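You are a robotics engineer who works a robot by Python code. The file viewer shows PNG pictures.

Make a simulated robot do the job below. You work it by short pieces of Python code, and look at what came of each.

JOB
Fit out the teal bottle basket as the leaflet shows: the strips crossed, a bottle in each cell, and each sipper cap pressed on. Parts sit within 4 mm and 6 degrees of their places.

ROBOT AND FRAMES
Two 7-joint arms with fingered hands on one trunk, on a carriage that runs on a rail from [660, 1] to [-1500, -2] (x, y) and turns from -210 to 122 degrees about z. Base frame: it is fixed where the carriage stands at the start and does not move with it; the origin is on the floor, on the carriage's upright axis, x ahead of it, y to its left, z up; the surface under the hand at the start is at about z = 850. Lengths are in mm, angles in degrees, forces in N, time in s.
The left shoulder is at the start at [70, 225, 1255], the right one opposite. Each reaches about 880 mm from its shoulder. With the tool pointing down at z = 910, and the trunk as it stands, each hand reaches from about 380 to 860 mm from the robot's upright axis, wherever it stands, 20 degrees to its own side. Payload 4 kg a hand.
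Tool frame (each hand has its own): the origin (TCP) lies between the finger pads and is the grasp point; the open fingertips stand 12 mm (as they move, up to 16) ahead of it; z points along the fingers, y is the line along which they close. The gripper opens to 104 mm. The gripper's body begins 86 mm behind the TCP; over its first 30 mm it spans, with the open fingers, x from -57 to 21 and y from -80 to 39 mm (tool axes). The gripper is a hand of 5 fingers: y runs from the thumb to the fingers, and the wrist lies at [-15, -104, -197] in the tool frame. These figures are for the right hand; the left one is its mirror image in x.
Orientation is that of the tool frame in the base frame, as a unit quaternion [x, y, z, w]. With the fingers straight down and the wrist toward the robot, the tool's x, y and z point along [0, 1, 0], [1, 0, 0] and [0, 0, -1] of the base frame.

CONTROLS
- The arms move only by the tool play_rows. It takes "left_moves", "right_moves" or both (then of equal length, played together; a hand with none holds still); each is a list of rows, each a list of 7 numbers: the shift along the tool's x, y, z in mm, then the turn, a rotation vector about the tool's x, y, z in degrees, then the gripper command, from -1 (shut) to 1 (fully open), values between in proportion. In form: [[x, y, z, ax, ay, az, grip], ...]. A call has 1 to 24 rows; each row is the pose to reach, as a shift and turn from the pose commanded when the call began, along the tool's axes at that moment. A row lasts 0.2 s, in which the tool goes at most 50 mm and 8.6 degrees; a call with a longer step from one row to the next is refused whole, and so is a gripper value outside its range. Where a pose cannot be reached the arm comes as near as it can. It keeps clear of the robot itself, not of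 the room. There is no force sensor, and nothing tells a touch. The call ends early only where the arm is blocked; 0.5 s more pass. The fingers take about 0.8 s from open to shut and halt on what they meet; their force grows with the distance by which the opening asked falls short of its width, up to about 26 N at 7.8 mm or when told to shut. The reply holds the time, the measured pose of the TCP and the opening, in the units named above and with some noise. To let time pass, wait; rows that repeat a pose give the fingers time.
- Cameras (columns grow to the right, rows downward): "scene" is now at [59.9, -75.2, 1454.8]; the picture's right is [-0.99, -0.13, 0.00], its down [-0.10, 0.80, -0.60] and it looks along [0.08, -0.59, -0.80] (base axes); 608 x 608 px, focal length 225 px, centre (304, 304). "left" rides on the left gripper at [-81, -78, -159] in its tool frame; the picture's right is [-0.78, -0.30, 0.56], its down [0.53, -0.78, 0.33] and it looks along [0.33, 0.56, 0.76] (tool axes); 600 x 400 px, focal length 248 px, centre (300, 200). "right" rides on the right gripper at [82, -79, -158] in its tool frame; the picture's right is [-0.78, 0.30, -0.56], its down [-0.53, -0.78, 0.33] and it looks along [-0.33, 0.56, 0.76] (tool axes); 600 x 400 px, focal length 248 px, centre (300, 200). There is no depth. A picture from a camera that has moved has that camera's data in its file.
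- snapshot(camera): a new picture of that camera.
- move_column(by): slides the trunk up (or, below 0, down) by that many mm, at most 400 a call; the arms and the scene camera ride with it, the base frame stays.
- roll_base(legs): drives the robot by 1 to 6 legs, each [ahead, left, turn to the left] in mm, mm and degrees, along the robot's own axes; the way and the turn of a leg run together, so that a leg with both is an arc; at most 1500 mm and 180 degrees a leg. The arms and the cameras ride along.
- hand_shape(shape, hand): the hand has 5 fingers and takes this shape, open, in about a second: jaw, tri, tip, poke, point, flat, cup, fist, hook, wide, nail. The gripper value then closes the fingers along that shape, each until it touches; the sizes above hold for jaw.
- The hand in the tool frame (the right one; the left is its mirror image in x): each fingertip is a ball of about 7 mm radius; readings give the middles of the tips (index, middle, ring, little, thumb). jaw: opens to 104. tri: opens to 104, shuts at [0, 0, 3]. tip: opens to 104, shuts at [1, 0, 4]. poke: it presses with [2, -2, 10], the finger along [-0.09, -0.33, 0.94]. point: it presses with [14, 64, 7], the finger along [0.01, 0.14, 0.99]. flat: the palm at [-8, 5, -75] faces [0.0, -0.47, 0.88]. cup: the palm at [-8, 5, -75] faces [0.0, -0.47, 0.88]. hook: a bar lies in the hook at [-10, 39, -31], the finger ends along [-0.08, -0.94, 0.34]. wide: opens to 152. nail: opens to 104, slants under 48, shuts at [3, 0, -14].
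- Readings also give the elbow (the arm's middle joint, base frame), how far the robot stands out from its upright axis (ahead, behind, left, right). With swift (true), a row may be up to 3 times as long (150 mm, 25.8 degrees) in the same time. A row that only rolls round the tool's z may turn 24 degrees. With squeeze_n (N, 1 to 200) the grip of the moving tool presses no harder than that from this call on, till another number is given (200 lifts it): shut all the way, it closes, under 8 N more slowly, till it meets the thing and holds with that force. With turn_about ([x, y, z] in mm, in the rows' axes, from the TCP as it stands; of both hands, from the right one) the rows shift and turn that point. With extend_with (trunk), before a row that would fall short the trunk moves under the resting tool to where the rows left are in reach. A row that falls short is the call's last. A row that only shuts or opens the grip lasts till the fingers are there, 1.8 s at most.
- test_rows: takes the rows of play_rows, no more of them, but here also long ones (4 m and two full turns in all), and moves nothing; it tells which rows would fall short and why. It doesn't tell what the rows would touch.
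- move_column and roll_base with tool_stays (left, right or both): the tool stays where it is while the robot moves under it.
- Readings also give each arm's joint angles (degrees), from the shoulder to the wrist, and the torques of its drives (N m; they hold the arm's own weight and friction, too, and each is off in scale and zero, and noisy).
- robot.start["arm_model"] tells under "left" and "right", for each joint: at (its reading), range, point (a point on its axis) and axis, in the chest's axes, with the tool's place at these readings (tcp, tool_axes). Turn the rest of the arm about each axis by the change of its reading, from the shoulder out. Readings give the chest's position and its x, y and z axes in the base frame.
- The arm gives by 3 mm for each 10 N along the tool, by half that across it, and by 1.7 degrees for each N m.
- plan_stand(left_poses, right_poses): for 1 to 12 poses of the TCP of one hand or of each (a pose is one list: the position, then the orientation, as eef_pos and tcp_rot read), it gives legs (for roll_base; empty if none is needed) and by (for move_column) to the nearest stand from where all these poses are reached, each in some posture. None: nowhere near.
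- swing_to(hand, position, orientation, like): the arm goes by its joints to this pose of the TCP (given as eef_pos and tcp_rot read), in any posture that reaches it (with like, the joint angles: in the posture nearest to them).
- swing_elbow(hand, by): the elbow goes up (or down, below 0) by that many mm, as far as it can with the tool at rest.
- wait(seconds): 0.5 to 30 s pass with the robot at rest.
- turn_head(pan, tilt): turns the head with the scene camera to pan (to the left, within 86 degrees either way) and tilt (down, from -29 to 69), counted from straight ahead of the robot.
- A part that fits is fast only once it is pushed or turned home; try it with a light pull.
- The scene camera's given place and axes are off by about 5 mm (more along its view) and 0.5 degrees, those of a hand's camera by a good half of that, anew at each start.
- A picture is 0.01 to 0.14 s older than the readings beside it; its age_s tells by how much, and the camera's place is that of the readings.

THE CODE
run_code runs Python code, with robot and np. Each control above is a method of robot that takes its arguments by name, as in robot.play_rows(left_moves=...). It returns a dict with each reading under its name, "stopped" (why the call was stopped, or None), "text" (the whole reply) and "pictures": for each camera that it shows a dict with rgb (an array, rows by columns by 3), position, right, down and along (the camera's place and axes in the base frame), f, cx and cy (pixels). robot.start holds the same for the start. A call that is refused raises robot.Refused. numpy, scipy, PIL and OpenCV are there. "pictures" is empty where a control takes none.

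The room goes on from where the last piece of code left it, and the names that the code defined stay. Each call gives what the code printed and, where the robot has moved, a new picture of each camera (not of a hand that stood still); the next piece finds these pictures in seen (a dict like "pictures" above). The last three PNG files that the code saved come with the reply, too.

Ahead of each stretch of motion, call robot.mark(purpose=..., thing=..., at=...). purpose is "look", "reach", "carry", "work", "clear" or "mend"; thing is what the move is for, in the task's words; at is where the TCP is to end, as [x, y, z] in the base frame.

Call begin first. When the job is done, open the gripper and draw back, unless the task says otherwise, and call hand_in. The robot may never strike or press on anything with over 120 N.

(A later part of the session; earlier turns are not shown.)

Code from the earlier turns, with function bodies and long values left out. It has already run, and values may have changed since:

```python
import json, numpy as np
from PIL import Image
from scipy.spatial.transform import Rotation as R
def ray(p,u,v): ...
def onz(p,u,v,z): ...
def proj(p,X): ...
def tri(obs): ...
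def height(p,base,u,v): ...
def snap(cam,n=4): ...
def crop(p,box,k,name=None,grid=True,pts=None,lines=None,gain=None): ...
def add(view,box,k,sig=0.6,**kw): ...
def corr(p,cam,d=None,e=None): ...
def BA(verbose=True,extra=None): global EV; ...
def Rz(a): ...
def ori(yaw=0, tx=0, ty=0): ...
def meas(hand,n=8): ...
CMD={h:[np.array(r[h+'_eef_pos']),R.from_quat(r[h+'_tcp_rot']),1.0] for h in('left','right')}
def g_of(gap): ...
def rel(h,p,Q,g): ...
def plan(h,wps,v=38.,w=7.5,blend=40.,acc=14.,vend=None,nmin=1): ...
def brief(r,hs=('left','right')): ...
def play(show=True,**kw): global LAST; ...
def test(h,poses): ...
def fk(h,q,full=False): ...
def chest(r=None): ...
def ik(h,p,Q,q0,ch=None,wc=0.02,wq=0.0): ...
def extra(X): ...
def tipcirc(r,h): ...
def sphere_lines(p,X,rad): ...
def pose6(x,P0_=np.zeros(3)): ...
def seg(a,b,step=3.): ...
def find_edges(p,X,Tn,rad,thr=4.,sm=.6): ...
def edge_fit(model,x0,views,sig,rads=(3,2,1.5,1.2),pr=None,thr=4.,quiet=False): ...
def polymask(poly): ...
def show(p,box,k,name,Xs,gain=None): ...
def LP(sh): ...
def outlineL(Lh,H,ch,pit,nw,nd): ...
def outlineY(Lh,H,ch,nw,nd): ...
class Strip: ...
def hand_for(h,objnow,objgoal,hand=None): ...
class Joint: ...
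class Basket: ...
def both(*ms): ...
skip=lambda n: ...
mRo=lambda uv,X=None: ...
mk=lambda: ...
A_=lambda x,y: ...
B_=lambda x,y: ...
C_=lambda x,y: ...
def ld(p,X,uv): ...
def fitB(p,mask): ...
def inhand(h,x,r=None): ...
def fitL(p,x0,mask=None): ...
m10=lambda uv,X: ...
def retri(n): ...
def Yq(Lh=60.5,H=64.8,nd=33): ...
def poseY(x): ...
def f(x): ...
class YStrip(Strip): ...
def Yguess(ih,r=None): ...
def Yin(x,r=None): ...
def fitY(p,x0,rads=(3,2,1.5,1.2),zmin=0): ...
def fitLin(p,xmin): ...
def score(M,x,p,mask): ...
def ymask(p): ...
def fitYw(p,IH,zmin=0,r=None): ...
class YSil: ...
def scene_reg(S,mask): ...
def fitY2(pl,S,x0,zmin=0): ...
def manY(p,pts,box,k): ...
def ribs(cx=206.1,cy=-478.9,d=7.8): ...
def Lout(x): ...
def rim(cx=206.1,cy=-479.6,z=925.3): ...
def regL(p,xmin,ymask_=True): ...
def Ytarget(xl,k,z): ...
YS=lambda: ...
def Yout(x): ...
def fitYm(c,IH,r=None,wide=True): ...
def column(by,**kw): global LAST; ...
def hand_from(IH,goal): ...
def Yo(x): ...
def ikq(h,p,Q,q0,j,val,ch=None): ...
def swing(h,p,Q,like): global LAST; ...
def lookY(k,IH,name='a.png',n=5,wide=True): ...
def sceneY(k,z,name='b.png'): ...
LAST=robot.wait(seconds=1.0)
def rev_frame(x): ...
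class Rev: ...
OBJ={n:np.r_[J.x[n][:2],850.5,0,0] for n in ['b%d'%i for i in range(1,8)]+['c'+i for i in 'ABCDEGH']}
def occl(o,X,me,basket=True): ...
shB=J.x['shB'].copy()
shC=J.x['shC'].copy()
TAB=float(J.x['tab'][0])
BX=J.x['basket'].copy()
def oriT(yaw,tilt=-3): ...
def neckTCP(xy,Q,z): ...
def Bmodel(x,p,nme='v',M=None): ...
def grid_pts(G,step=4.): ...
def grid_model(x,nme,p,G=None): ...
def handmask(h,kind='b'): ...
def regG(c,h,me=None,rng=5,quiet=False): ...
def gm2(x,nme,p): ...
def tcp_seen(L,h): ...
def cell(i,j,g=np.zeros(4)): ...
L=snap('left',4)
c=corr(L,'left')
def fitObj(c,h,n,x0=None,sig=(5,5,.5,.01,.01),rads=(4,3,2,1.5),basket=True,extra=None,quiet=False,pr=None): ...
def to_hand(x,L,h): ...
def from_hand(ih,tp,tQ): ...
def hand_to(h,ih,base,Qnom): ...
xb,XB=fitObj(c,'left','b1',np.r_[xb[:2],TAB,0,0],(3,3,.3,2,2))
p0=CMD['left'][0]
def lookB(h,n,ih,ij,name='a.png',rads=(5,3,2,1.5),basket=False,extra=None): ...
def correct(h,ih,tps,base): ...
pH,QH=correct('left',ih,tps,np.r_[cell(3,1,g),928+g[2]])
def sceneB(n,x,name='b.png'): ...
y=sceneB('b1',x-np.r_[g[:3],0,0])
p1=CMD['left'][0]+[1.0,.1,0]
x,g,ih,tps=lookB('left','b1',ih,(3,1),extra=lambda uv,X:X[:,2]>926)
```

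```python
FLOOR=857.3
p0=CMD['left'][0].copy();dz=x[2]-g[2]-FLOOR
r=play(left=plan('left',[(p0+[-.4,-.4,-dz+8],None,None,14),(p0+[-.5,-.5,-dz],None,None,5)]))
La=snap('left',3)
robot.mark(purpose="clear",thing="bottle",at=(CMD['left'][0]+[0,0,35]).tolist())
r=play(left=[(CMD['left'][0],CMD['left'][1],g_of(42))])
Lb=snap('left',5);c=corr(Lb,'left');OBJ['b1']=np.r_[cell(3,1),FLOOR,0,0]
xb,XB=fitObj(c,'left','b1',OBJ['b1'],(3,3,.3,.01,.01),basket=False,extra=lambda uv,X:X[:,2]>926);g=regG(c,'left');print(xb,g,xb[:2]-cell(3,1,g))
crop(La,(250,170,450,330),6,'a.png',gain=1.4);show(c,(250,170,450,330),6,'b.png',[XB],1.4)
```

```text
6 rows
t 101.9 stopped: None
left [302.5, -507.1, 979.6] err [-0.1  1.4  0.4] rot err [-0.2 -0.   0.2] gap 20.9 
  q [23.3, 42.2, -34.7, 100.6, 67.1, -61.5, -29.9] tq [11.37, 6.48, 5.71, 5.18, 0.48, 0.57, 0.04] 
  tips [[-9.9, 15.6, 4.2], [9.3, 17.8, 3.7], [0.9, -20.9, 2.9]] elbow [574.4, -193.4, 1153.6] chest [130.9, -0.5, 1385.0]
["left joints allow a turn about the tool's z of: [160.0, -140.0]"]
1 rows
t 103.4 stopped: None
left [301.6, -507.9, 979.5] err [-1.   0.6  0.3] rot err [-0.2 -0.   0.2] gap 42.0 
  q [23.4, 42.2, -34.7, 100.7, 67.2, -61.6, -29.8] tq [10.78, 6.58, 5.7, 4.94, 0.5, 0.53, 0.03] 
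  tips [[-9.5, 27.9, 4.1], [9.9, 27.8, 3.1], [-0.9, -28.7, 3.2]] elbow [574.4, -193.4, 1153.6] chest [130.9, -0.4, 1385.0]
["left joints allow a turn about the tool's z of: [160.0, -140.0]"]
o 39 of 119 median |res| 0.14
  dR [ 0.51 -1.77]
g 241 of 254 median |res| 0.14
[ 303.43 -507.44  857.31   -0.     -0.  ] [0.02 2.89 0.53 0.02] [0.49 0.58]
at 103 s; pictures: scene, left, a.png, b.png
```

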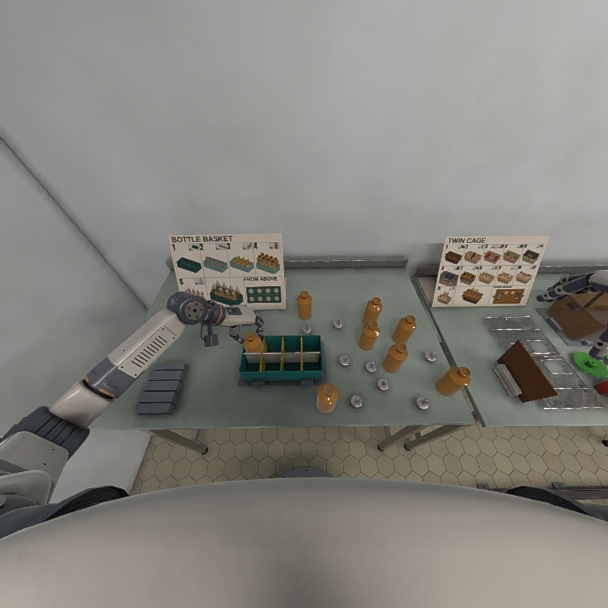

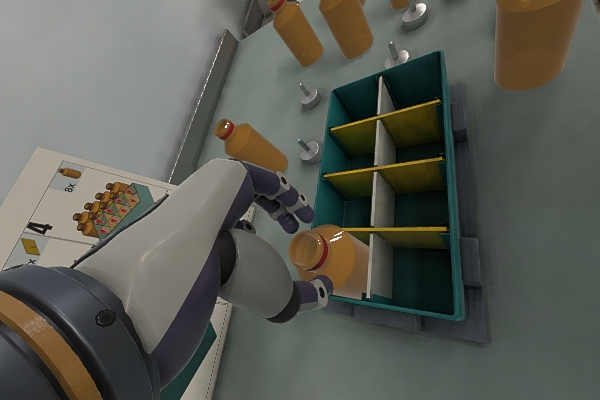

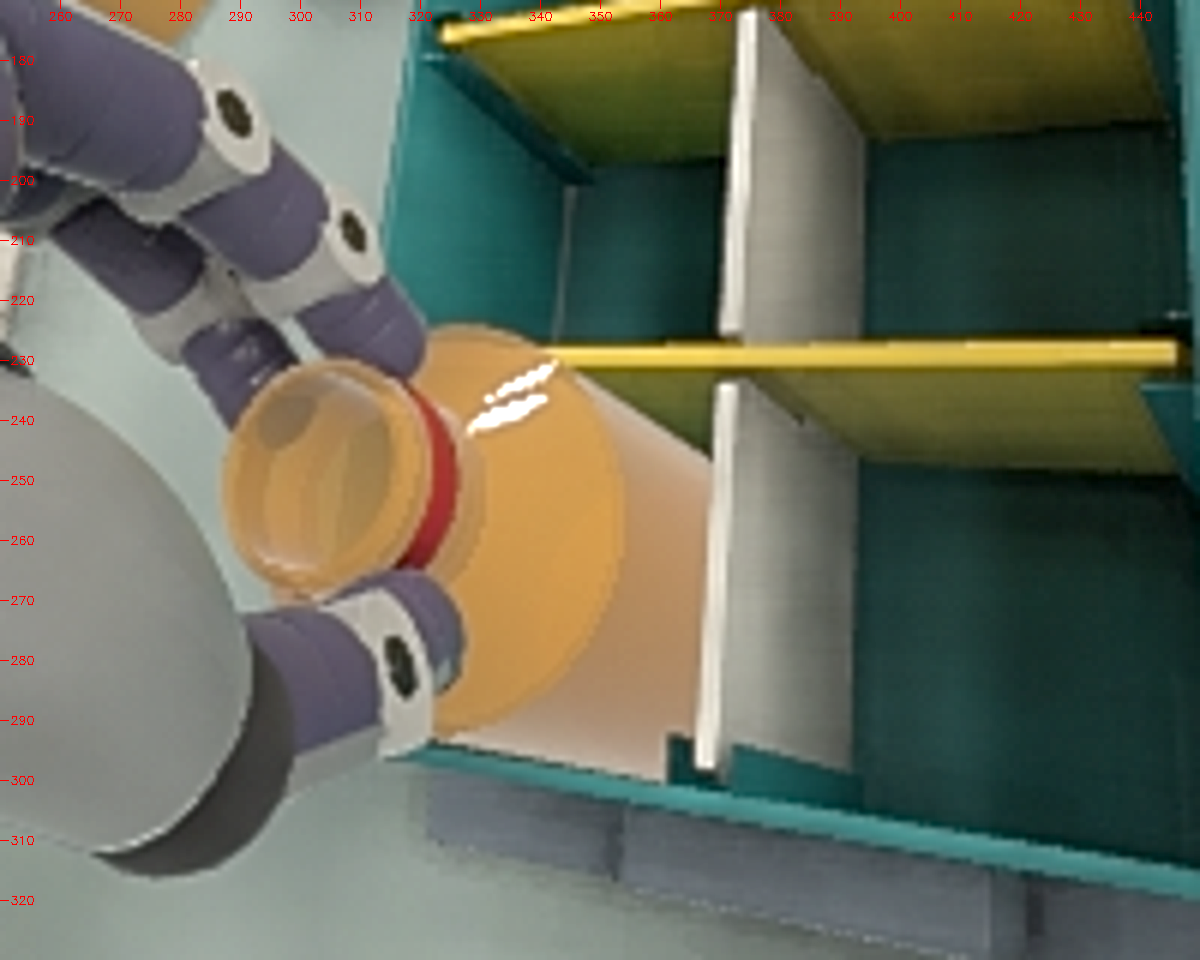

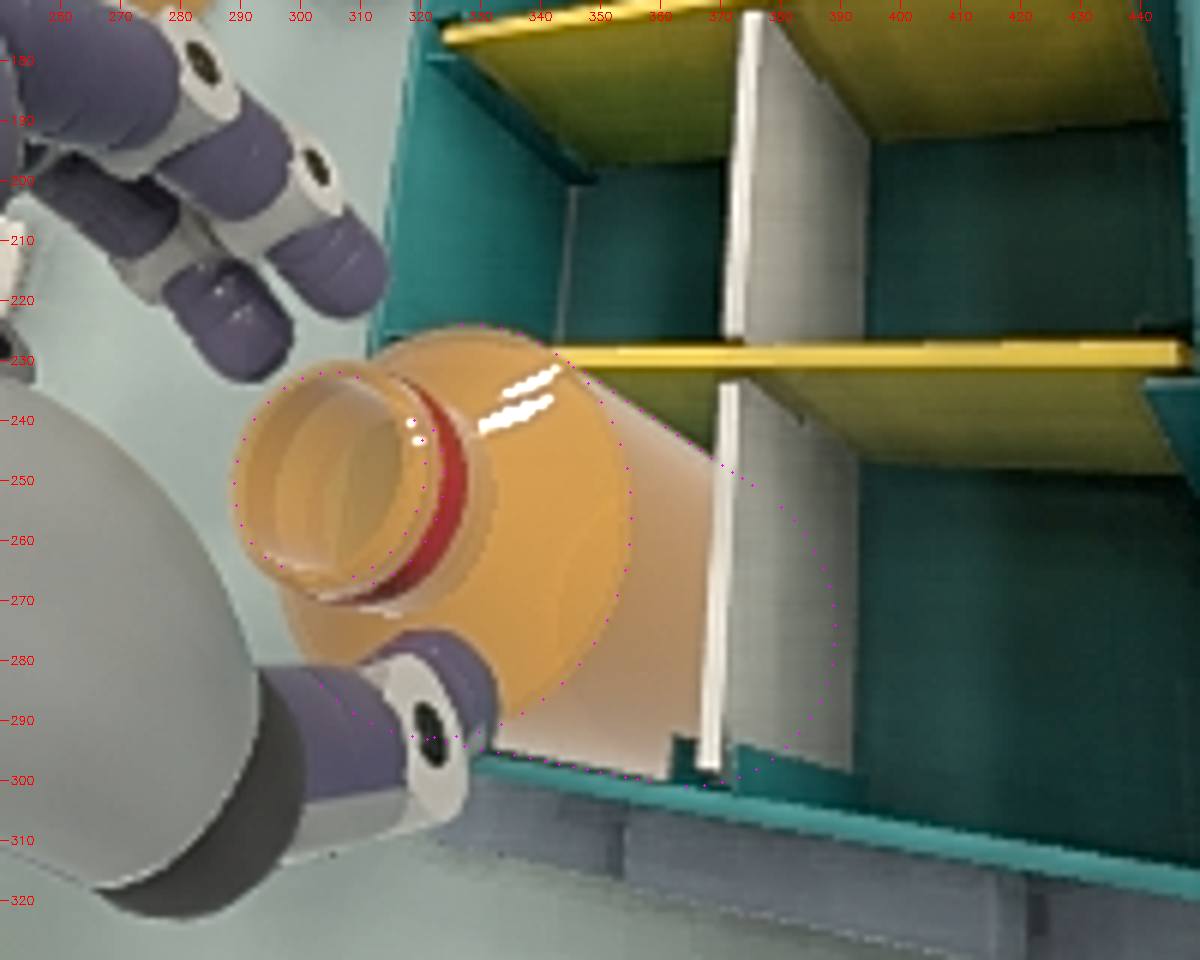

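```python
FLOOR=856.0;OBJ['b1']=np.r_[cell(3,1),FLOOR,0,0];LB1=Lb
def goto_bottle(h,n,yaw,zt=1025,via=None,look=True):
    Q=oriT(yaw);gp=neckTCP(OBJ[n][:2],Q,TAB+118);p0=CMD[h][0]
    robot.mark(purpose="reach",thing="bottle",at=gp.tolist())
    w=[([p0[0],p0[1],max(zt,p0[2])],None,None,25)] if p0[2]<zt else []
    w+=(via or [])+[([gp[0],gp[1],zt],Q,g_of(42),42),(gp+[0,0,24],Q,g_of(42),18)]
    r=play(**{h:plan(h,w,blend=22)})
    return see_bottle(h,n)
def see_bottle(h,n):
    L=snap(h,5);c=corr(L,h);xb,XB=fitObj(c,h,n);print(xb-OBJ[n]);tp,_=tcp_seen(L,h)
    uv=proj(c,xb[:3]+[0,0,80]);show(c,(int(uv[0]-100),int(uv[1]-90),int(uv[0]+100),int(uv[1]+90)),5,'a.png',[XB],1.3)
    return xb,tp
xb,tp=goto_bottle('left','b2',-50)
```

```text
11 rows
t 106.1 stopped: None
left [131.4, -688.2, 995.7] err [ 0.4 -0.4 -0.2] rot err [0.  0.1 0.2] gap 42.0 
  q [50.6, 7.4, -43.7, 56.5, 50.9, -56.5, -22.8] tq [17.5, -1.08, 3.84, 6.01, 0.27, 0.63, 0.08] 
  tips [[-9.5, 27.9, 4.1], [9.9, 27.8, 3.1], [-0.9, -28.7, 3.2]] elbow [381.6, -342.7, 1179.0] chest [130.8, -0.4, 1385.0]
["left joints allow a turn about the tool's z of: [30.0, -100.0]"]
o 96 of 109 median |res| 0.25
  dR [0.1  0.01]
[ 0.51 -3.19 -0.54 -0.    0.  ]
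at 106 s; pictures: scene, left, a.png
```

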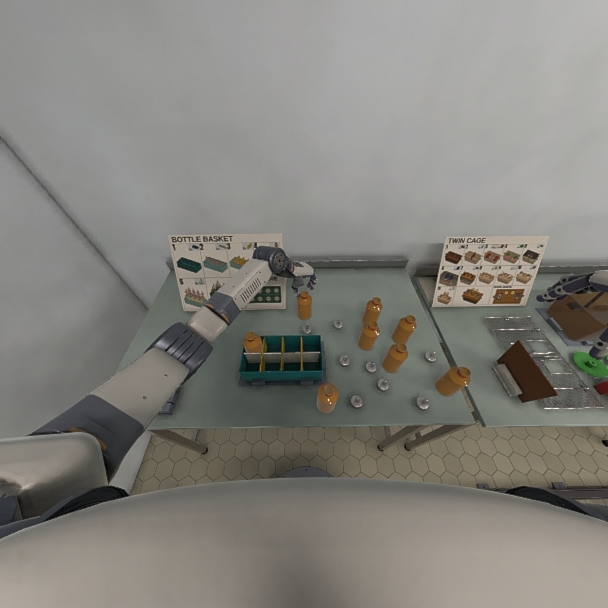

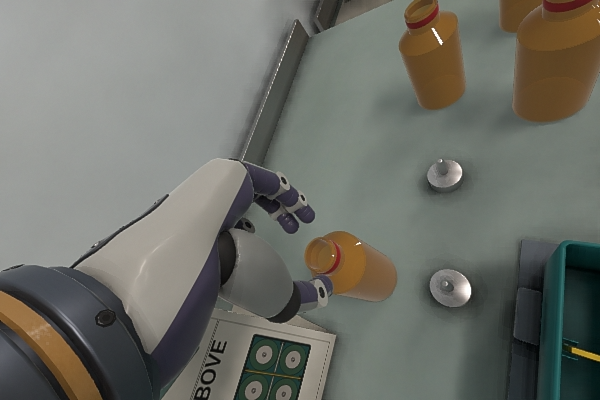

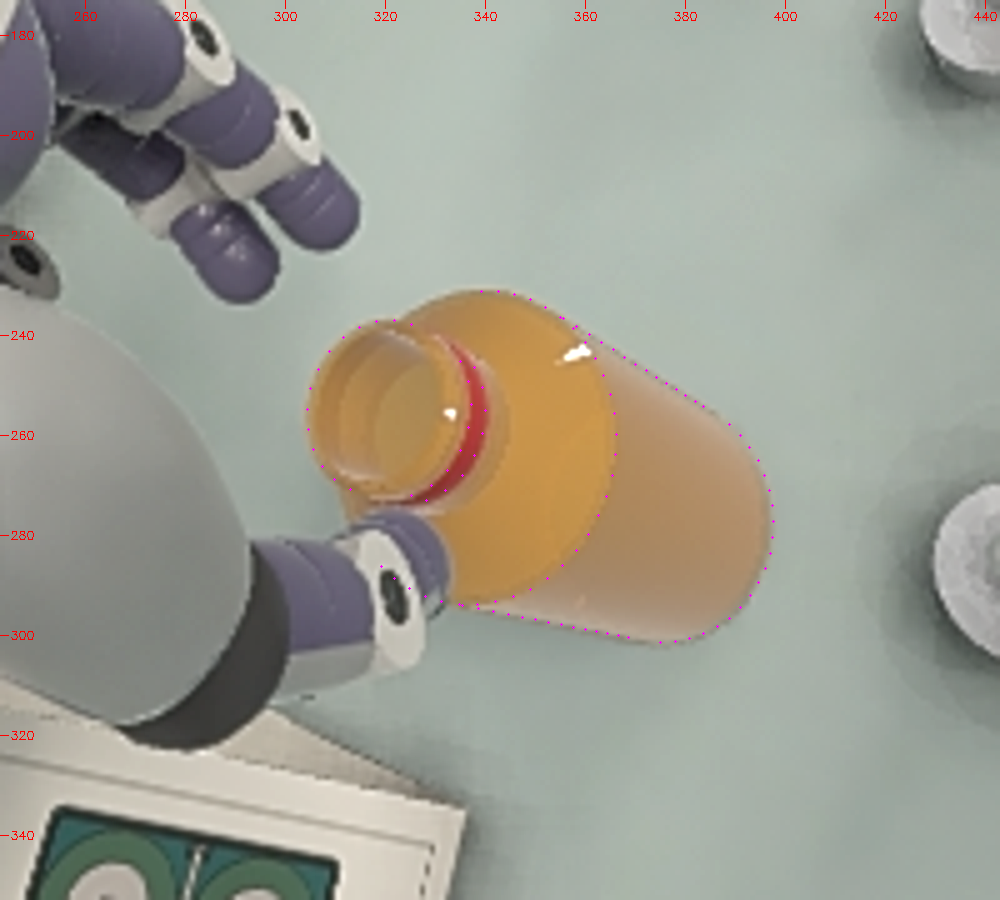

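```python
def grasp_bottle(h,n,xb,tp):
    Q=CMD[h][1];gp=neckTCP(xb[:2],Q,TAB+118);gp[:2]+=(CMD[h][0]-tp)[:2]
    robot.mark(purpose="reach",thing="bottle",at=gp.tolist())
    play(**{h:plan(h,[(gp+[0,0,14],None,None,10),(gp,None,None,10)],blend=3)},show=False)
    r=play(**{h:[(gp,Q,-1)]},squeeze_n=15)
    L=snap(h,4);c=corr(L,h);x,X=fitObj(c,h,n,np.r_[xb[:2],TAB,0,0],(3,3,.3,2,2));ih=to_hand(x,L,h);print(x,ih)
    assert 17<r[h+'_finger_gap']<28
    return ih
def carry_bottle(h,n,ih,ij,yaw,zc=965,zh=957,via=None):
    pH,QH=hand_to(h,ih,np.r_[cell(*ij),zh],oriT(yaw));p0=CMD[h][0];zt=pH[2]+zc-zh
    robot.mark(purpose="carry",thing="bottle",at=(pH-[0,0,zh-FLOOR]).tolist())
    w=[([p0[0],p0[1],zt],None,None,30)] if via is None else via(zt,QH)
    ps=plan(h,w+[([pH[0],pH[1],zt],QH,None,40),(pH,QH,None,14)],blend=22)
    t=robot.test_rows(**{h+'_moves':[rel(h,*x) for x in ps[:23]+[(pH-[0,0,zh-FLOOR],QH,-1)]]})['text']
    assert 'every row is in reach' in t,t
    play(**{h:ps});return lookB(h,n,ih,ij)
def align_bottle(h,n,ij,st,z=928):
    x,g,ih,tps=st;pH,QH=correct(h,ih,tps,np.r_[cell(*ij,g),z+g[2]]);p0=CMD[h][0]
    w=[([pH[0],pH[1],p0[2]-.35*(p0[2]-pH[2])],QH,None,12)] if p0[2]-pH[2]>10 else []
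    play(**{h:plan(h,w+[(pH,QH,None,12)],blend=6,nmin=2)});return lookB(h,n,ih,ij,'b.png')
ih=grasp_bottle('left','b2',xb,tp)
st=carry_bottle('left','b2',ih,(2,1),-55)
st=align_bottle('left','b2',(2,1),st)
```

```text
1 rows
t 108.4 stopped: None
left [132.2, -688.4, 972.3] err [0.2 0.6 0.4] rot err [-0.1  0.1  0.2] gap 21.6 
  q [49.7, 6.4, -43.6, 52.8, 51.5, -53.6, -25.6] tq [17.72, -1.14, 3.47, 5.69, 0.44, 0.66, -0.04] 
  tips [[-9.3, 15.3, 3.8], [8.9, 17.3, 3.8], [-0.4, -20.8, 3.0]] elbow [376.6, -343.9, 1174.4] chest [130.9, -0.6, 1384.9]
["left joints allow a turn about the tool's z of: [30.0, -100.0]"]
o 87 of 123 median |res| 0.25
  dR [0.05 0.41]
[ 131.19 -689.73  850.45   -0.6     1.17] (array([  0.07,  -5.83, 121.94]), array([ 0.  ,  0.03, -1.  ]))
12 rows
t 111.3 stopped: None
left [236.8, -511.9, 1079.5] err [-0.4 -0.1  0.4] rot err [-0.2  0.1  0.3] gap 20.7 
  q [33.9, 36.7, -37.0, 112.0, 57.1, -74.1, -7.1] tq [12.97, 3.59, 5.43, 4.12, 0.31, 0.64, -0.01] 
  tips [[-9.9, 15.6, 3.9], [9.5, 15.6, 2.2], [-1.2, -21.3, 3.2]] elbow [545.4, -245.5, 1160.9] chest [131.8, -0.1, 1383.0]
["left joints allow a turn about the tool's z of: [180.0, -90.0]"]
o 83 of 121 median |res| 0.14
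  dR [0.02 0.27]
g 240 of 254 median |res| 0.13
bottle [ 240.2  -514.87  956.75   -1.46   -0.66] grid [ 0.42  1.22 -1.12 -0.03] 
base off [ 0.6 -5.1] z 957.9 in hand [  3.32  -5.14 121.97] [-0.03  0.03 -1.  ] cam-cmd [ 0.21 -0.68 -0.24]
3 rows
t 112.3 stopped: None
left [237.9, -510.0, 1049.1] err [-0.1 -0.2 -0.1] rot err [ 0.2 -0.   0.2] gap 20.3 
  q [31.4, 36.3, -37.8, 109.3, 57.1, -71.2, -9.2] tq [11.67, 4.1, 5.15, 4.84, 0.19, 0.74, 0.04] 
  tips [[-9.9, 15.6, 3.9], [9.0, 15.9, 3.5], [-0.4, -20.7, 3.2]] elbow [545.4, -234.7, 1155.9] chest [131.8, -0.0, 1383.0]
["left joints allow a turn about the tool's z of: [180.0, -90.0]"]
o 83 of 120 median |res| 0.19
  dR [0.09 0.32]
g 234 of 254 median |res| 0.24
bottle [ 237.03 -507.63  927.83    0.85    0.35] grid [-1.05  1.52 -0.08 -0.01] 
base off [-1.1  1.8] z 927.9 in hand [  1.88  -5.05 122.  ] [-0.01  0.03 -1.  ] cam-cmd [-1.78 -0.27  0.68]
at 112 s; pictures: scene, left, a.png, b.png
```

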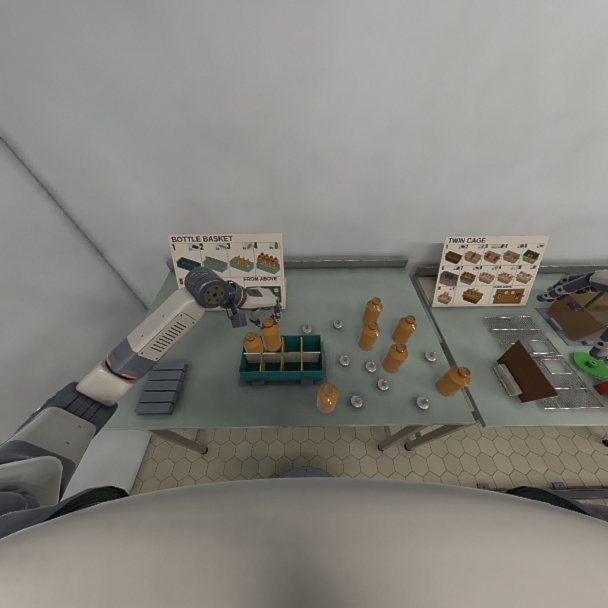

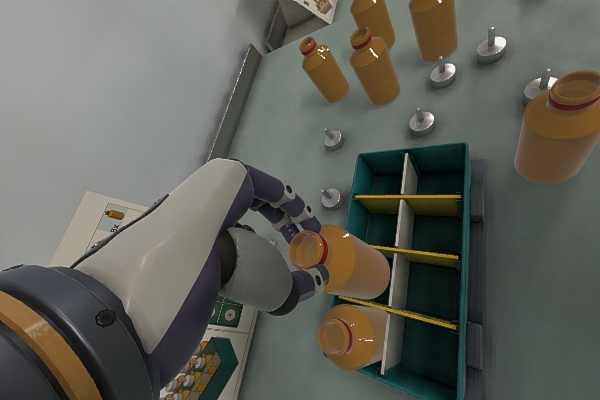

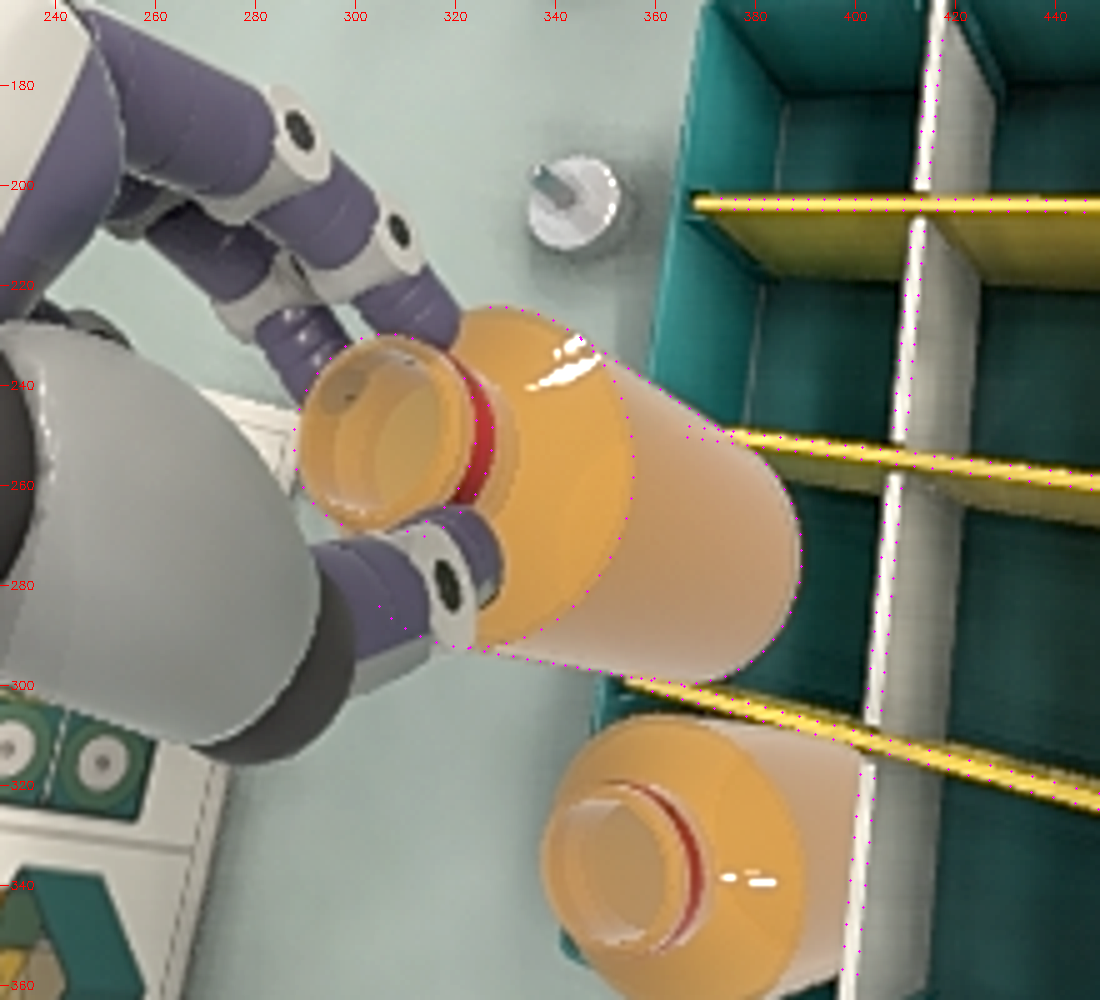

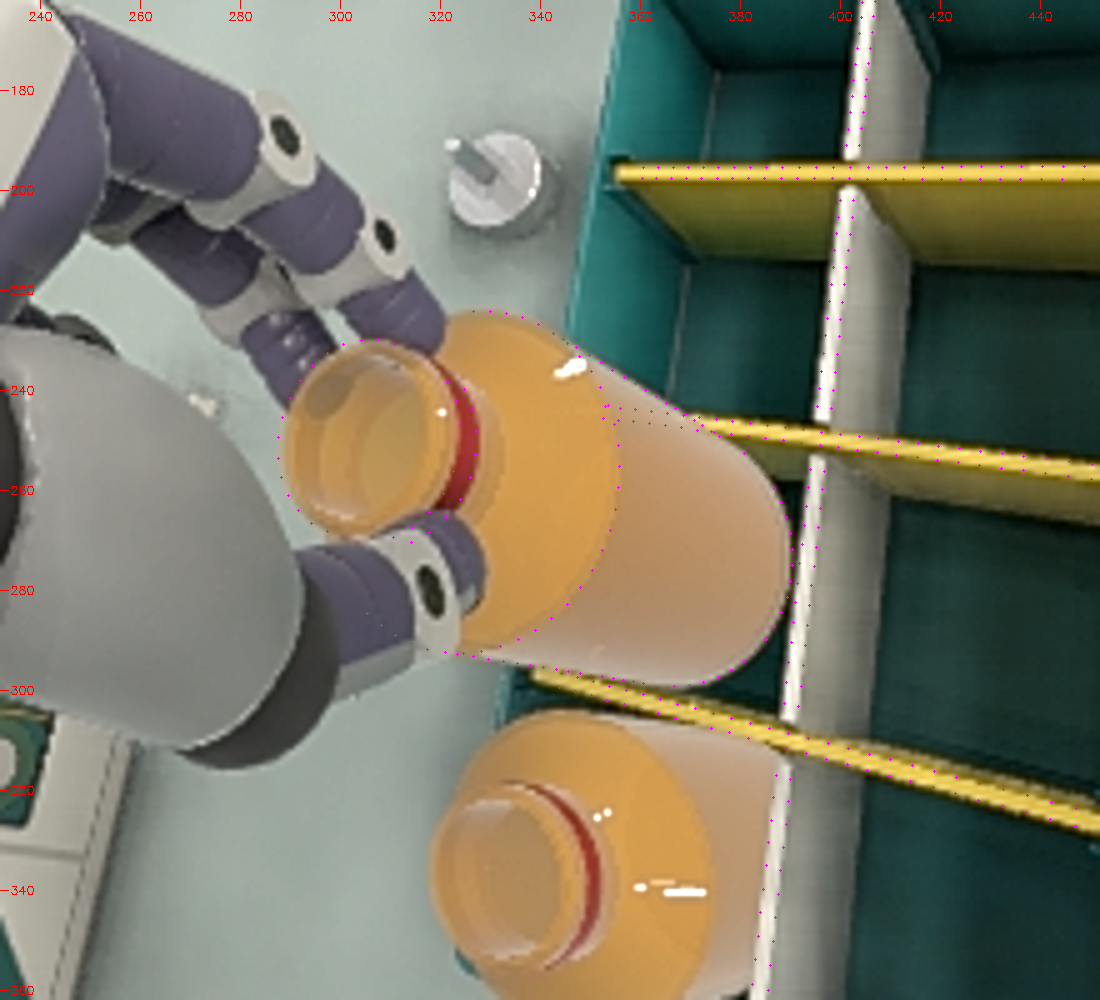

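```python
def enter_bottle(h,n,ij,st):
    x,g,ih,tps=st;pH,QH=correct(h,ih,tps,np.r_[cell(*ij,g),x[2]]);dz=x[2]-g[2]-914
    r=play(**{h:plan(h,[(pH-[0,0,1.5],QH,None,5),(pH-[0,0,dz],QH,None,6)],blend=1)})
    st=lookB(h,n,ih,ij,extra=lambda uv,X:X[:,2]>926)
    ez=r[h+'_eef_pos'][2]-CMD[h][0][2];ok=ez<2.3 and np.linalg.norm(st[2][1]-ih[1])<.025 and np.abs(st[0][:2]-cell(*ij,st[1])).max()<2.8
    print('entered',ok,ez);return st,ok
def seat_bottle(h,n,ij,st):
    x,g,ih,tps=st;p0=CMD[h][0].copy();dz=x[2]-g[2]-FLOOR;d=np.r_[.5*(cell(*ij,g)-x[:2]),0]
    r=play(**{h:plan(h,[(p0+d+[0,0,-dz+8],None,None,14),(p0+d+[0,0,-dz],None,None,5)])})
    assert not r['stopped']
    La=snap(h,3)
    robot.mark(purpose="clear",thing="bottle",at=(CMD[h][0]+[0,0,40]).tolist())
    play(**{h:[(CMD[h][0],CMD[h][1],g_of(42))]},show=False)
    Lb=snap(h,5);c=corr(Lb,h);g=regG(c,h);OBJ[n]=np.r_[cell(*ij,g),FLOOR+g[2],0,0]
    xb,XB=fitObj(c,h,n,OBJ[n],(3,3,.3,.01,.01),rads=(2,1.5),basket=False,extra=lambda uv,X:X[:,2]>926);print('stands off',xb[:2]-cell(*ij,g))
    OBJ[n]=np.r_[xb[:2]-g[:2],FLOOR,0,0];CELL[ij]=n;PIC[n]=(h,Lb)
    bx=(250,170,450,330) if h=='left' else (150,170,350,330)
    Image.fromarray(np.hstack([crop(La,bx,4,gain=1.4),crop(Lb,bx,4,gain=1.4)])).save('c.png')
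CELL={(3,1):'b1'};PIC={'b1':('left',LB1)}
st,ok=enter_bottle('left','b2',(2,1),st)
if ok: seat_bottle('left','b2',(2,1),st)
```

```text
4 rows
t 113.5 stopped: None
left [237.8, -511.0, 1034.8] err [-0.6 -1.2 -0.5] rot err [ 0.2 -0.2  0.2] gap 20.3 
  q [30.1, 36.4, -38.4, 108.6, 55.5, -69.2, -10.2] tq [11.82, 3.6, 5.41, 4.72, 0.21, 0.71, 0.01] 
  tips [[-9.9, 15.6, 3.9], [9.0, 15.9, 3.5], [-0.4, -20.7, 3.2]] elbow [545.1, -228.0, 1148.1] chest [131.9, 0.2, 1383.0]
["left joints allow a turn about the tool's z of: [180.0, -110.0]"]
o 59 of 121 median |res| 0.24
  dR [0.4  1.68]
g 209 of 254 median |res| 0.24
bottle [ 241.86 -506.41  912.84    3.01   -1.66] grid [-0.98 -0.33 -0.42 -0.06] 
base off [3.7 4.9] z 913.3 in hand [ -0.59 -10.22 121.87] [ 0.01  0.08 -1.  ] cam-cmd [-1.05 -2.43 -0.43]
entered False -0.5462404005590997
at 114 s; pictures: scene, left, a.png
```

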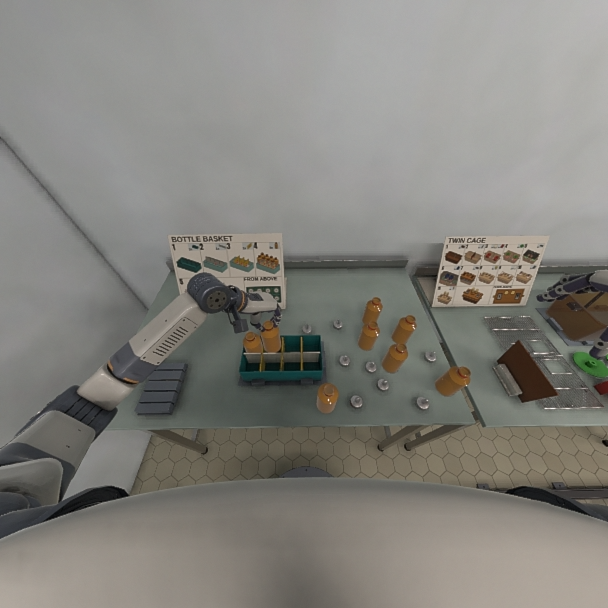

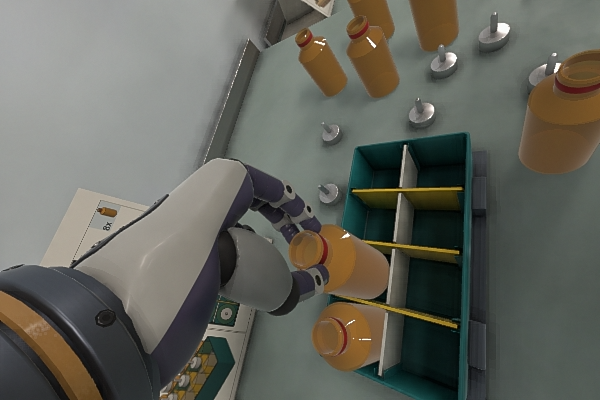

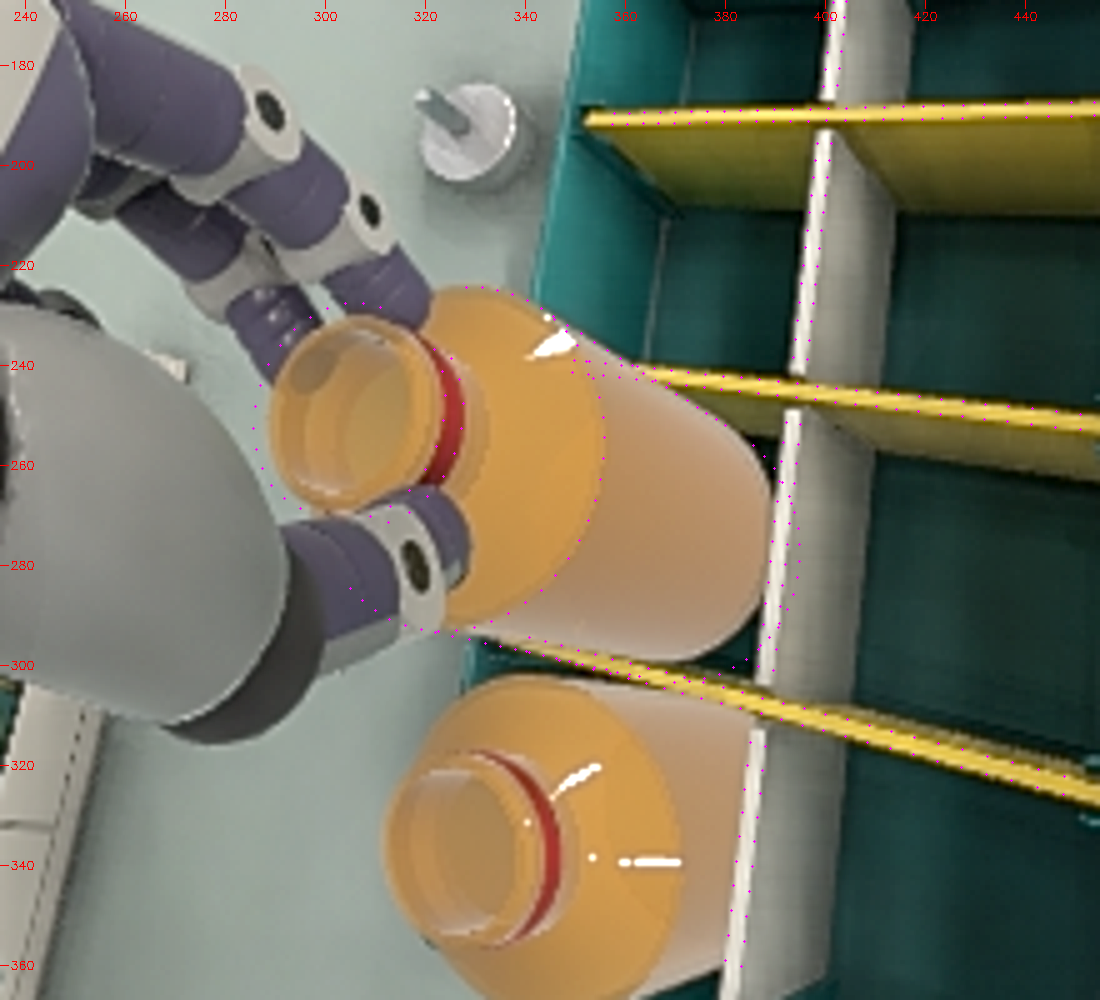

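```python
def enter_bottle(h,n,ij,st):
    x,g,ih,tps=st;pH,QH=correct(h,ih,tps,np.r_[cell(*ij,g),x[2]]);dz=x[2]-g[2]-914
    r=play(**{h:plan(h,[(pH-[0,0,1.5],QH,None,5),(pH-[0,0,dz],QH,None,6)],blend=1)})
    st=lookB(h,n,ih,ij,rads=(2,1.5,1.2),extra=lambda uv,X:X[:,2]>926)
    ez=r[h+'_eef_pos'][2]-CMD[h][0][2];ok=ez<2.3 and np.linalg.norm(st[2][1]-ih[1])<.025 and np.abs(st[0][:2]-cell(*ij,st[1])).max()<2.8
    print('entered',ok,ez);return st,ok
ih=(np.array([1.88,-5.05,122.]),np.array([-.013,.033,-1.]))
st=lookB('left','b2',ih,(2,1),rads=(2,1.5,1.2),extra=lambda uv,X:X[:,2]>926)
if np.abs(st[0][:2]-cell(2,1,st[1])).max()<2.8: seat_bottle('left','b2',(2,1),st)
```

```text
o 56 of 121 median |res| 0.2
  dR [-0.03  0.2 ]
g 231 of 254 median |res| 0.25
bottle [ 238.79 -511.15  912.83    0.14    0.02] grid [-0.99 -0.33 -0.49 -0.06] 
base off [0.6 0.2] z 913.3 in hand [  1.53  -4.99 121.99] [-0.01  0.03 -1.  ] cam-cmd [-1.05 -2.43 -0.43]
6 rows
t 115.1 stopped: None
left [239.1, -510.1, 978.5] err [ 1.1 -0.2  0.5] rot err [-0.3 -0.2  0.2] gap 20.4 
  q [25.8, 35.2, -40.3, 103.3, 52.9, -61.9, -14.6] tq [10.47, 3.64, 4.2, 4.76, 0.24, 0.49, 0.03] 
  tips [[-9.9, 15.6, 3.9], [9.0, 15.9, 3.5], [-0.4, -20.7, 3.2]] elbow [539.8, -212.3, 1135.2] chest [132.9, -0.5, 1383.4]
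["left joints allow a turn about the tool's z of: [170.0, -120.0]"]
g 229 of 254 median |res| 0.23
o 39 of 121 median |res| 0.18
  dR [0.25 0.41]
stands off [ 0.01 -0.87]
at 117 s; pictures: scene, left, a.png, c.png
```

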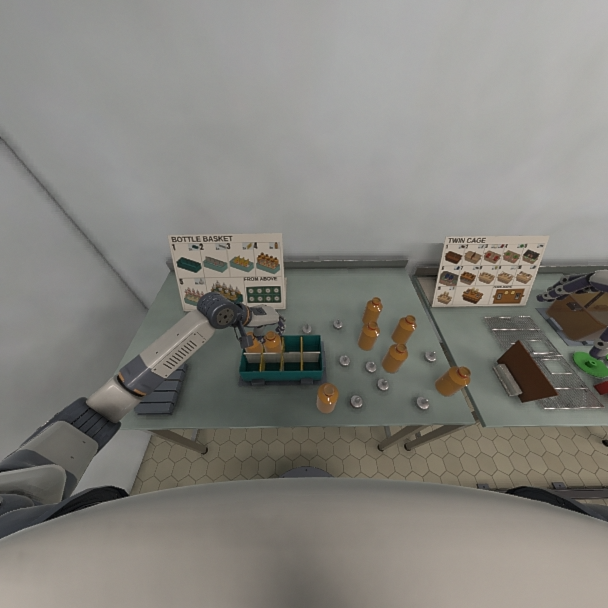

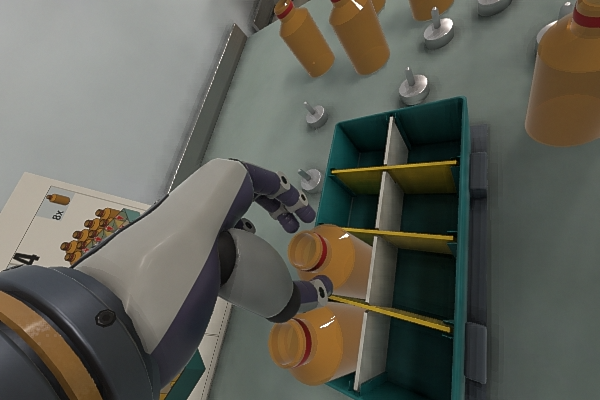

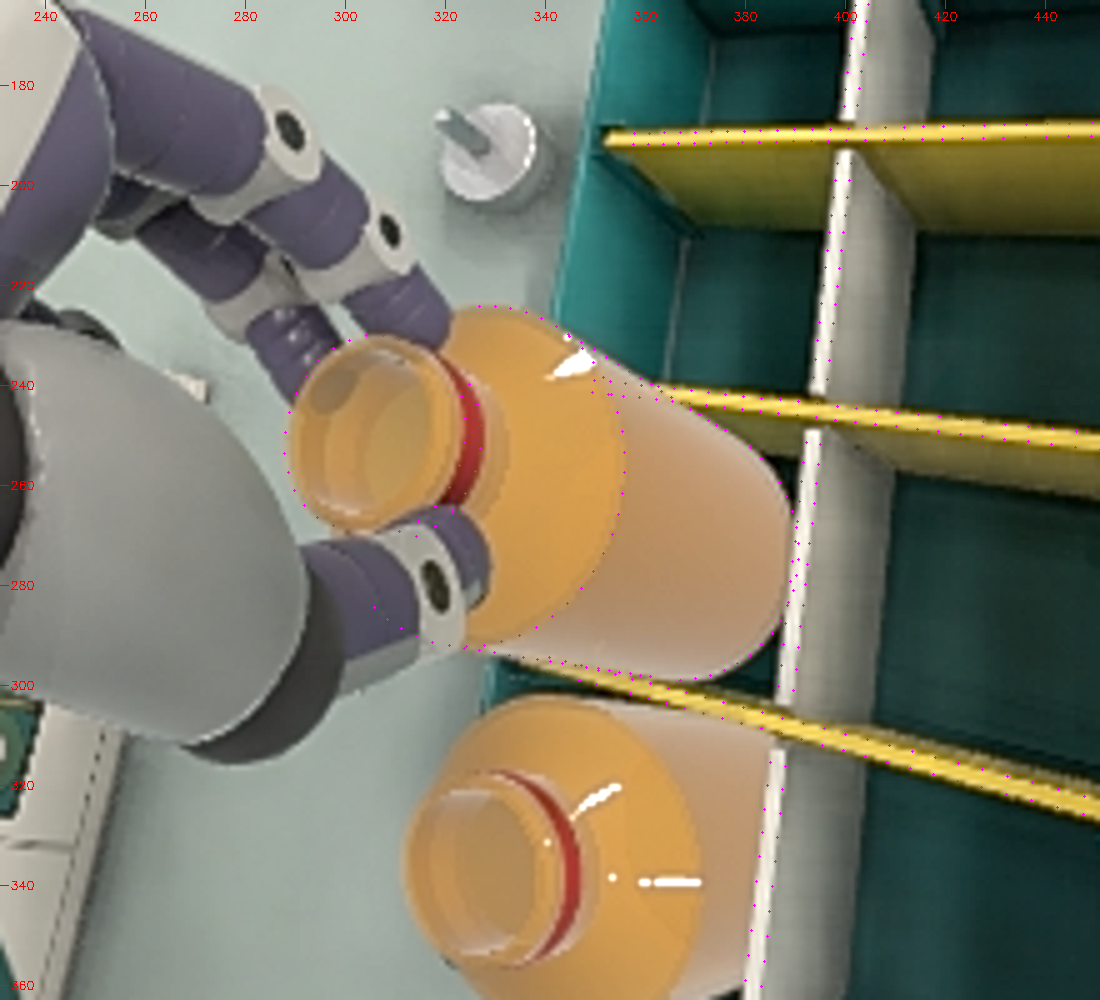

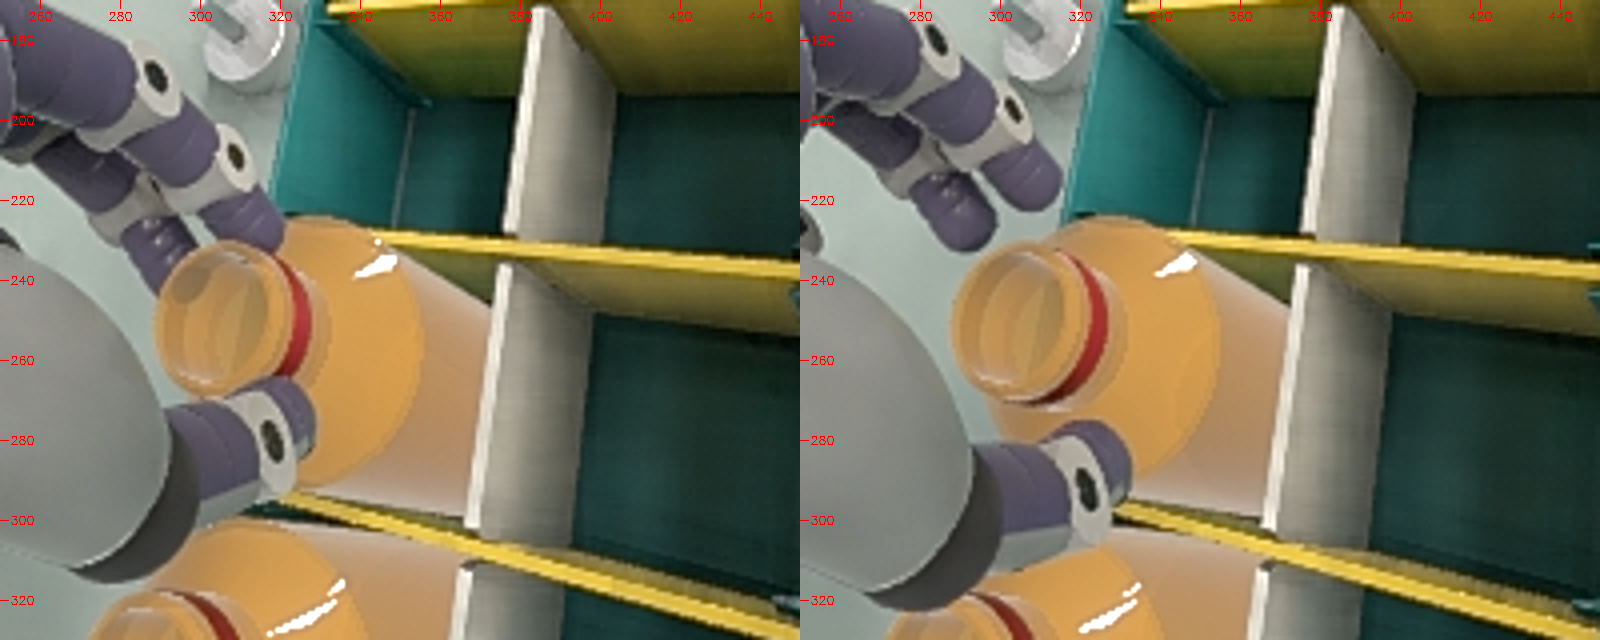

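```python
Q=oriT(-65);gp=neckTCP(OBJ['b8'][:2],Q,TAB+118);p0=CMD['left'][0]
test('left',[([p0[0],p0[1],1025],CMD['left'][1],0),([gp[0],gp[1],1025],Q,0),(gp,Q,0),([gp[0],gp[1],1087],Q,0),([303,-447,1087],oriT(-55),0),([303,-447,978],oriT(-55),0)])
q=np.array(LAST['left_joint angles'])
for pp,QQ in(([gp[0],gp[1],1025],Q),(gp,Q),([gp[0],gp[1],1087],Q),([303,-447,1087],oriT(-55)),([303,-447,978],oriT(-55))):
    q,e,el=ik('left',pp,QQ,q,wc=0.005,wq=.02);print(np.round(pp),q.round(),round(e,1),el.round())
```

```text
every row is in reach
left fingertips at the last pose, as now bent (base frame): [[275.0, -456.0, 976.0], [284.0, -470.0, 976.0], [325.0, -462.0, 1034.0], [333.0, -469.0, 1040.0], [326.0, -430.0, 974.0]]
[  71. -340. 1025.] [ 19.  19. -55. 126.  27. -79.   4.] 0.0 [ 448. -194. 1078.]
[  71. -340.  972.] [ 16.  21. -57. 120.  25. -69.   1.] 0.0 [ 459. -173. 1074.]
[  71. -340. 1087.] [ 26.  15. -53. 131.  32. -89.   9.] 0.0 [ 430. -231. 1090.]
[ 303 -447 1087] [ 15.  42. -17. 125.  62. -78. -13.] 0.0 [ 581. -162. 1142.]
[ 303 -447  978] [  6.  40. -21. 115.  55. -65. -24.] 0.0 [ 568. -121. 1120.]
at 117 s; pictures: scene
```

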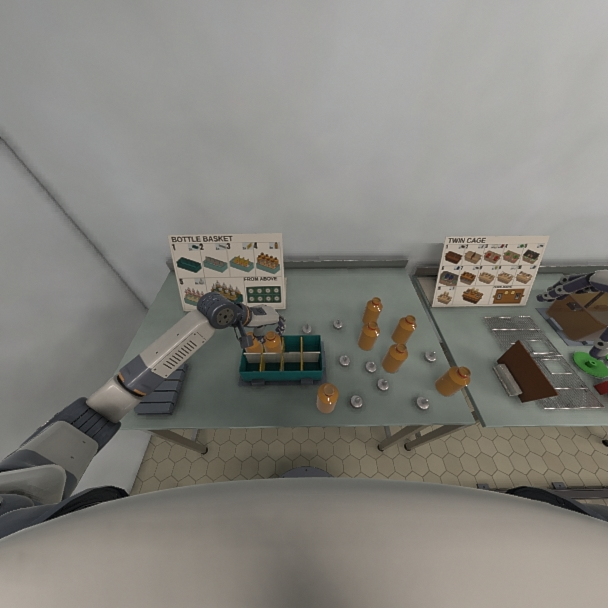

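```python
def antic(h,ih):
    sg=1 if h=='left' else -1;a=ih[1]+[-sg*.022,0.003,0];return ih[0]+[sg*2.6,.5,0],a/np.linalg.norm(a)
xb,tp=goto_bottle('left','b8',-65)
assert np.abs(xb[:2]-OBJ['b8'][:2]).max()<5
ih=antic('left',grasp_bottle('left','b8',xb,tp))
st=carry_bottle('left','b8',ih,(3,0),-55)
assert np.abs(st[0][:2]-cell(3,0,st[1])).max()<8
st=align_bottle('left','b8',(3,0),st)
```

```text
11 rows
t 119.3 stopped: None
left [70.0, -339.7, 995.6] err [-0.7 -0.  -0.3] rot err [0.1 0.1 0.2] gap 42.2 
  q [19.2, 21.3, -58.5, 123.0, 26.5, -72.4, 4.6] tq [7.93, -0.5, 3.18, 6.35, 0.08, 0.72, 0.02] 
  tips [[-9.1, 28.4, 4.5], [8.2, 28.3, 3.9], [-0.2, -29.1, 2.6]] elbow [461.1, -190.9, 1081.9] chest [132.8, -0.7, 1383.3]
["left joints allow a turn about the tool's z of: [220.0, -80.0]"]
o 100 of 111 median |res| 0.16
  dR [0.29 0.05]
[-0.31 -1.84 -3.6  -0.   -0.  ]
1 rows
t 121.5 stopped: None
left [70.1, -340.6, 974.0] err [-0.5  1.5  2.1] rot err [-0.2 -0.   0.2] gap 21.8 
  q [17.8, 21.8, -59.2, 120.0, 25.6, -68.3, 3.2] tq [7.67, -0.99, 2.62, 5.98, 0.06, 0.58, -0.02] 
  tips [[-8.9, 17.2, 4.1], [8.3, 14.2, 4.1], [0.1, -23.5, 2.2]] elbow [465.9, -186.2, 1081.2] chest [132.8, -0.7, 1383.3]
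["left joints allow a turn about the tool's z of: [220.0, -80.0]"]
o 85 of 121 median |res| 0.14
  dR [0.11 0.29]
[  71.13 -341.54  850.49   -0.46    0.38] (array([ -0.09,  -8.34, 124.46]), array([-0.  ,  0.05, -1.  ]))
13 rows
t 124.6 stopped: None
left [303.1, -448.1, 1081.7] err [ 1.3  1.  -0. ] rot err [-0.2 -0.2  0.2] gap 20.8 
  q [18.6, 48.4, -23.6, 123.5, 64.8, -72.0, -10.7] tq [9.67, 6.64, 5.19, 4.51, 0.17, 0.65, 0.06] 
  tips [[-8.9, 17.2, 4.1], [9.1, 15.9, 3.7], [-0.8, -20.7, 2.9]] elbow [605.1, -166.5, 1170.1] chest [132.8, -0.7, 1383.4]
["left joints allow a turn about the tool's z of: [190.0, -80.0]"]
o 82 of 119 median |res| 0.13
  dR [0.26 0.4 ]
g 168 of 254 median |res| 0.25
bottle [ 302.45 -448.84  958.1     0.2     0.13] grid [0.01 0.33 0.3  0.02] 
base off [-0.4 -1.8] z 957.8 in hand [  1.79  -7.27 124.44] [-0.02  0.05 -1.  ] cam-cmd [ 0.12 -1.27  1.04]
3 rows
t 125.6 stopped: None
left [301.5, -447.6, 1051.5] err [-0.5 -0.7 -0.4] rot err [ 0.  -0.  -0.1] gap 20.0 
  q [15.4, 47.9, -24.9, 121.7, 62.5, -68.3, -13.0] tq [8.46, 7.24, 5.18, 4.36, 0.25, 0.74, 0.09] 
  tips [[-8.2, 16.3, 4.1], [9.3, 15.0, 3.6], [-0.8, -20.7, 2.9]] elbow [598.9, -153.9, 1163.3] chest [132.8, -0.8, 1383.4]
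["left joints allow a turn about the tool's z of: [190.0, -110.0]"]
o 85 of 119 median |res| 0.14
  dR [0.28 0.49]
g 167 of 254 median |res| 0.14
bottle [ 302.21 -446.2   927.43    0.57    0.11] grid [ 0.03  0.64 -0.05  0.05] 
base off [-0.7  0.5] z 927.5 in hand [  1.39  -7.85 124.37] [-0.01  0.05 -1.  ] cam-cmd [-0.45 -1.63  0.12]
at 126 s; pictures: scene, left, a.png, b.png
```

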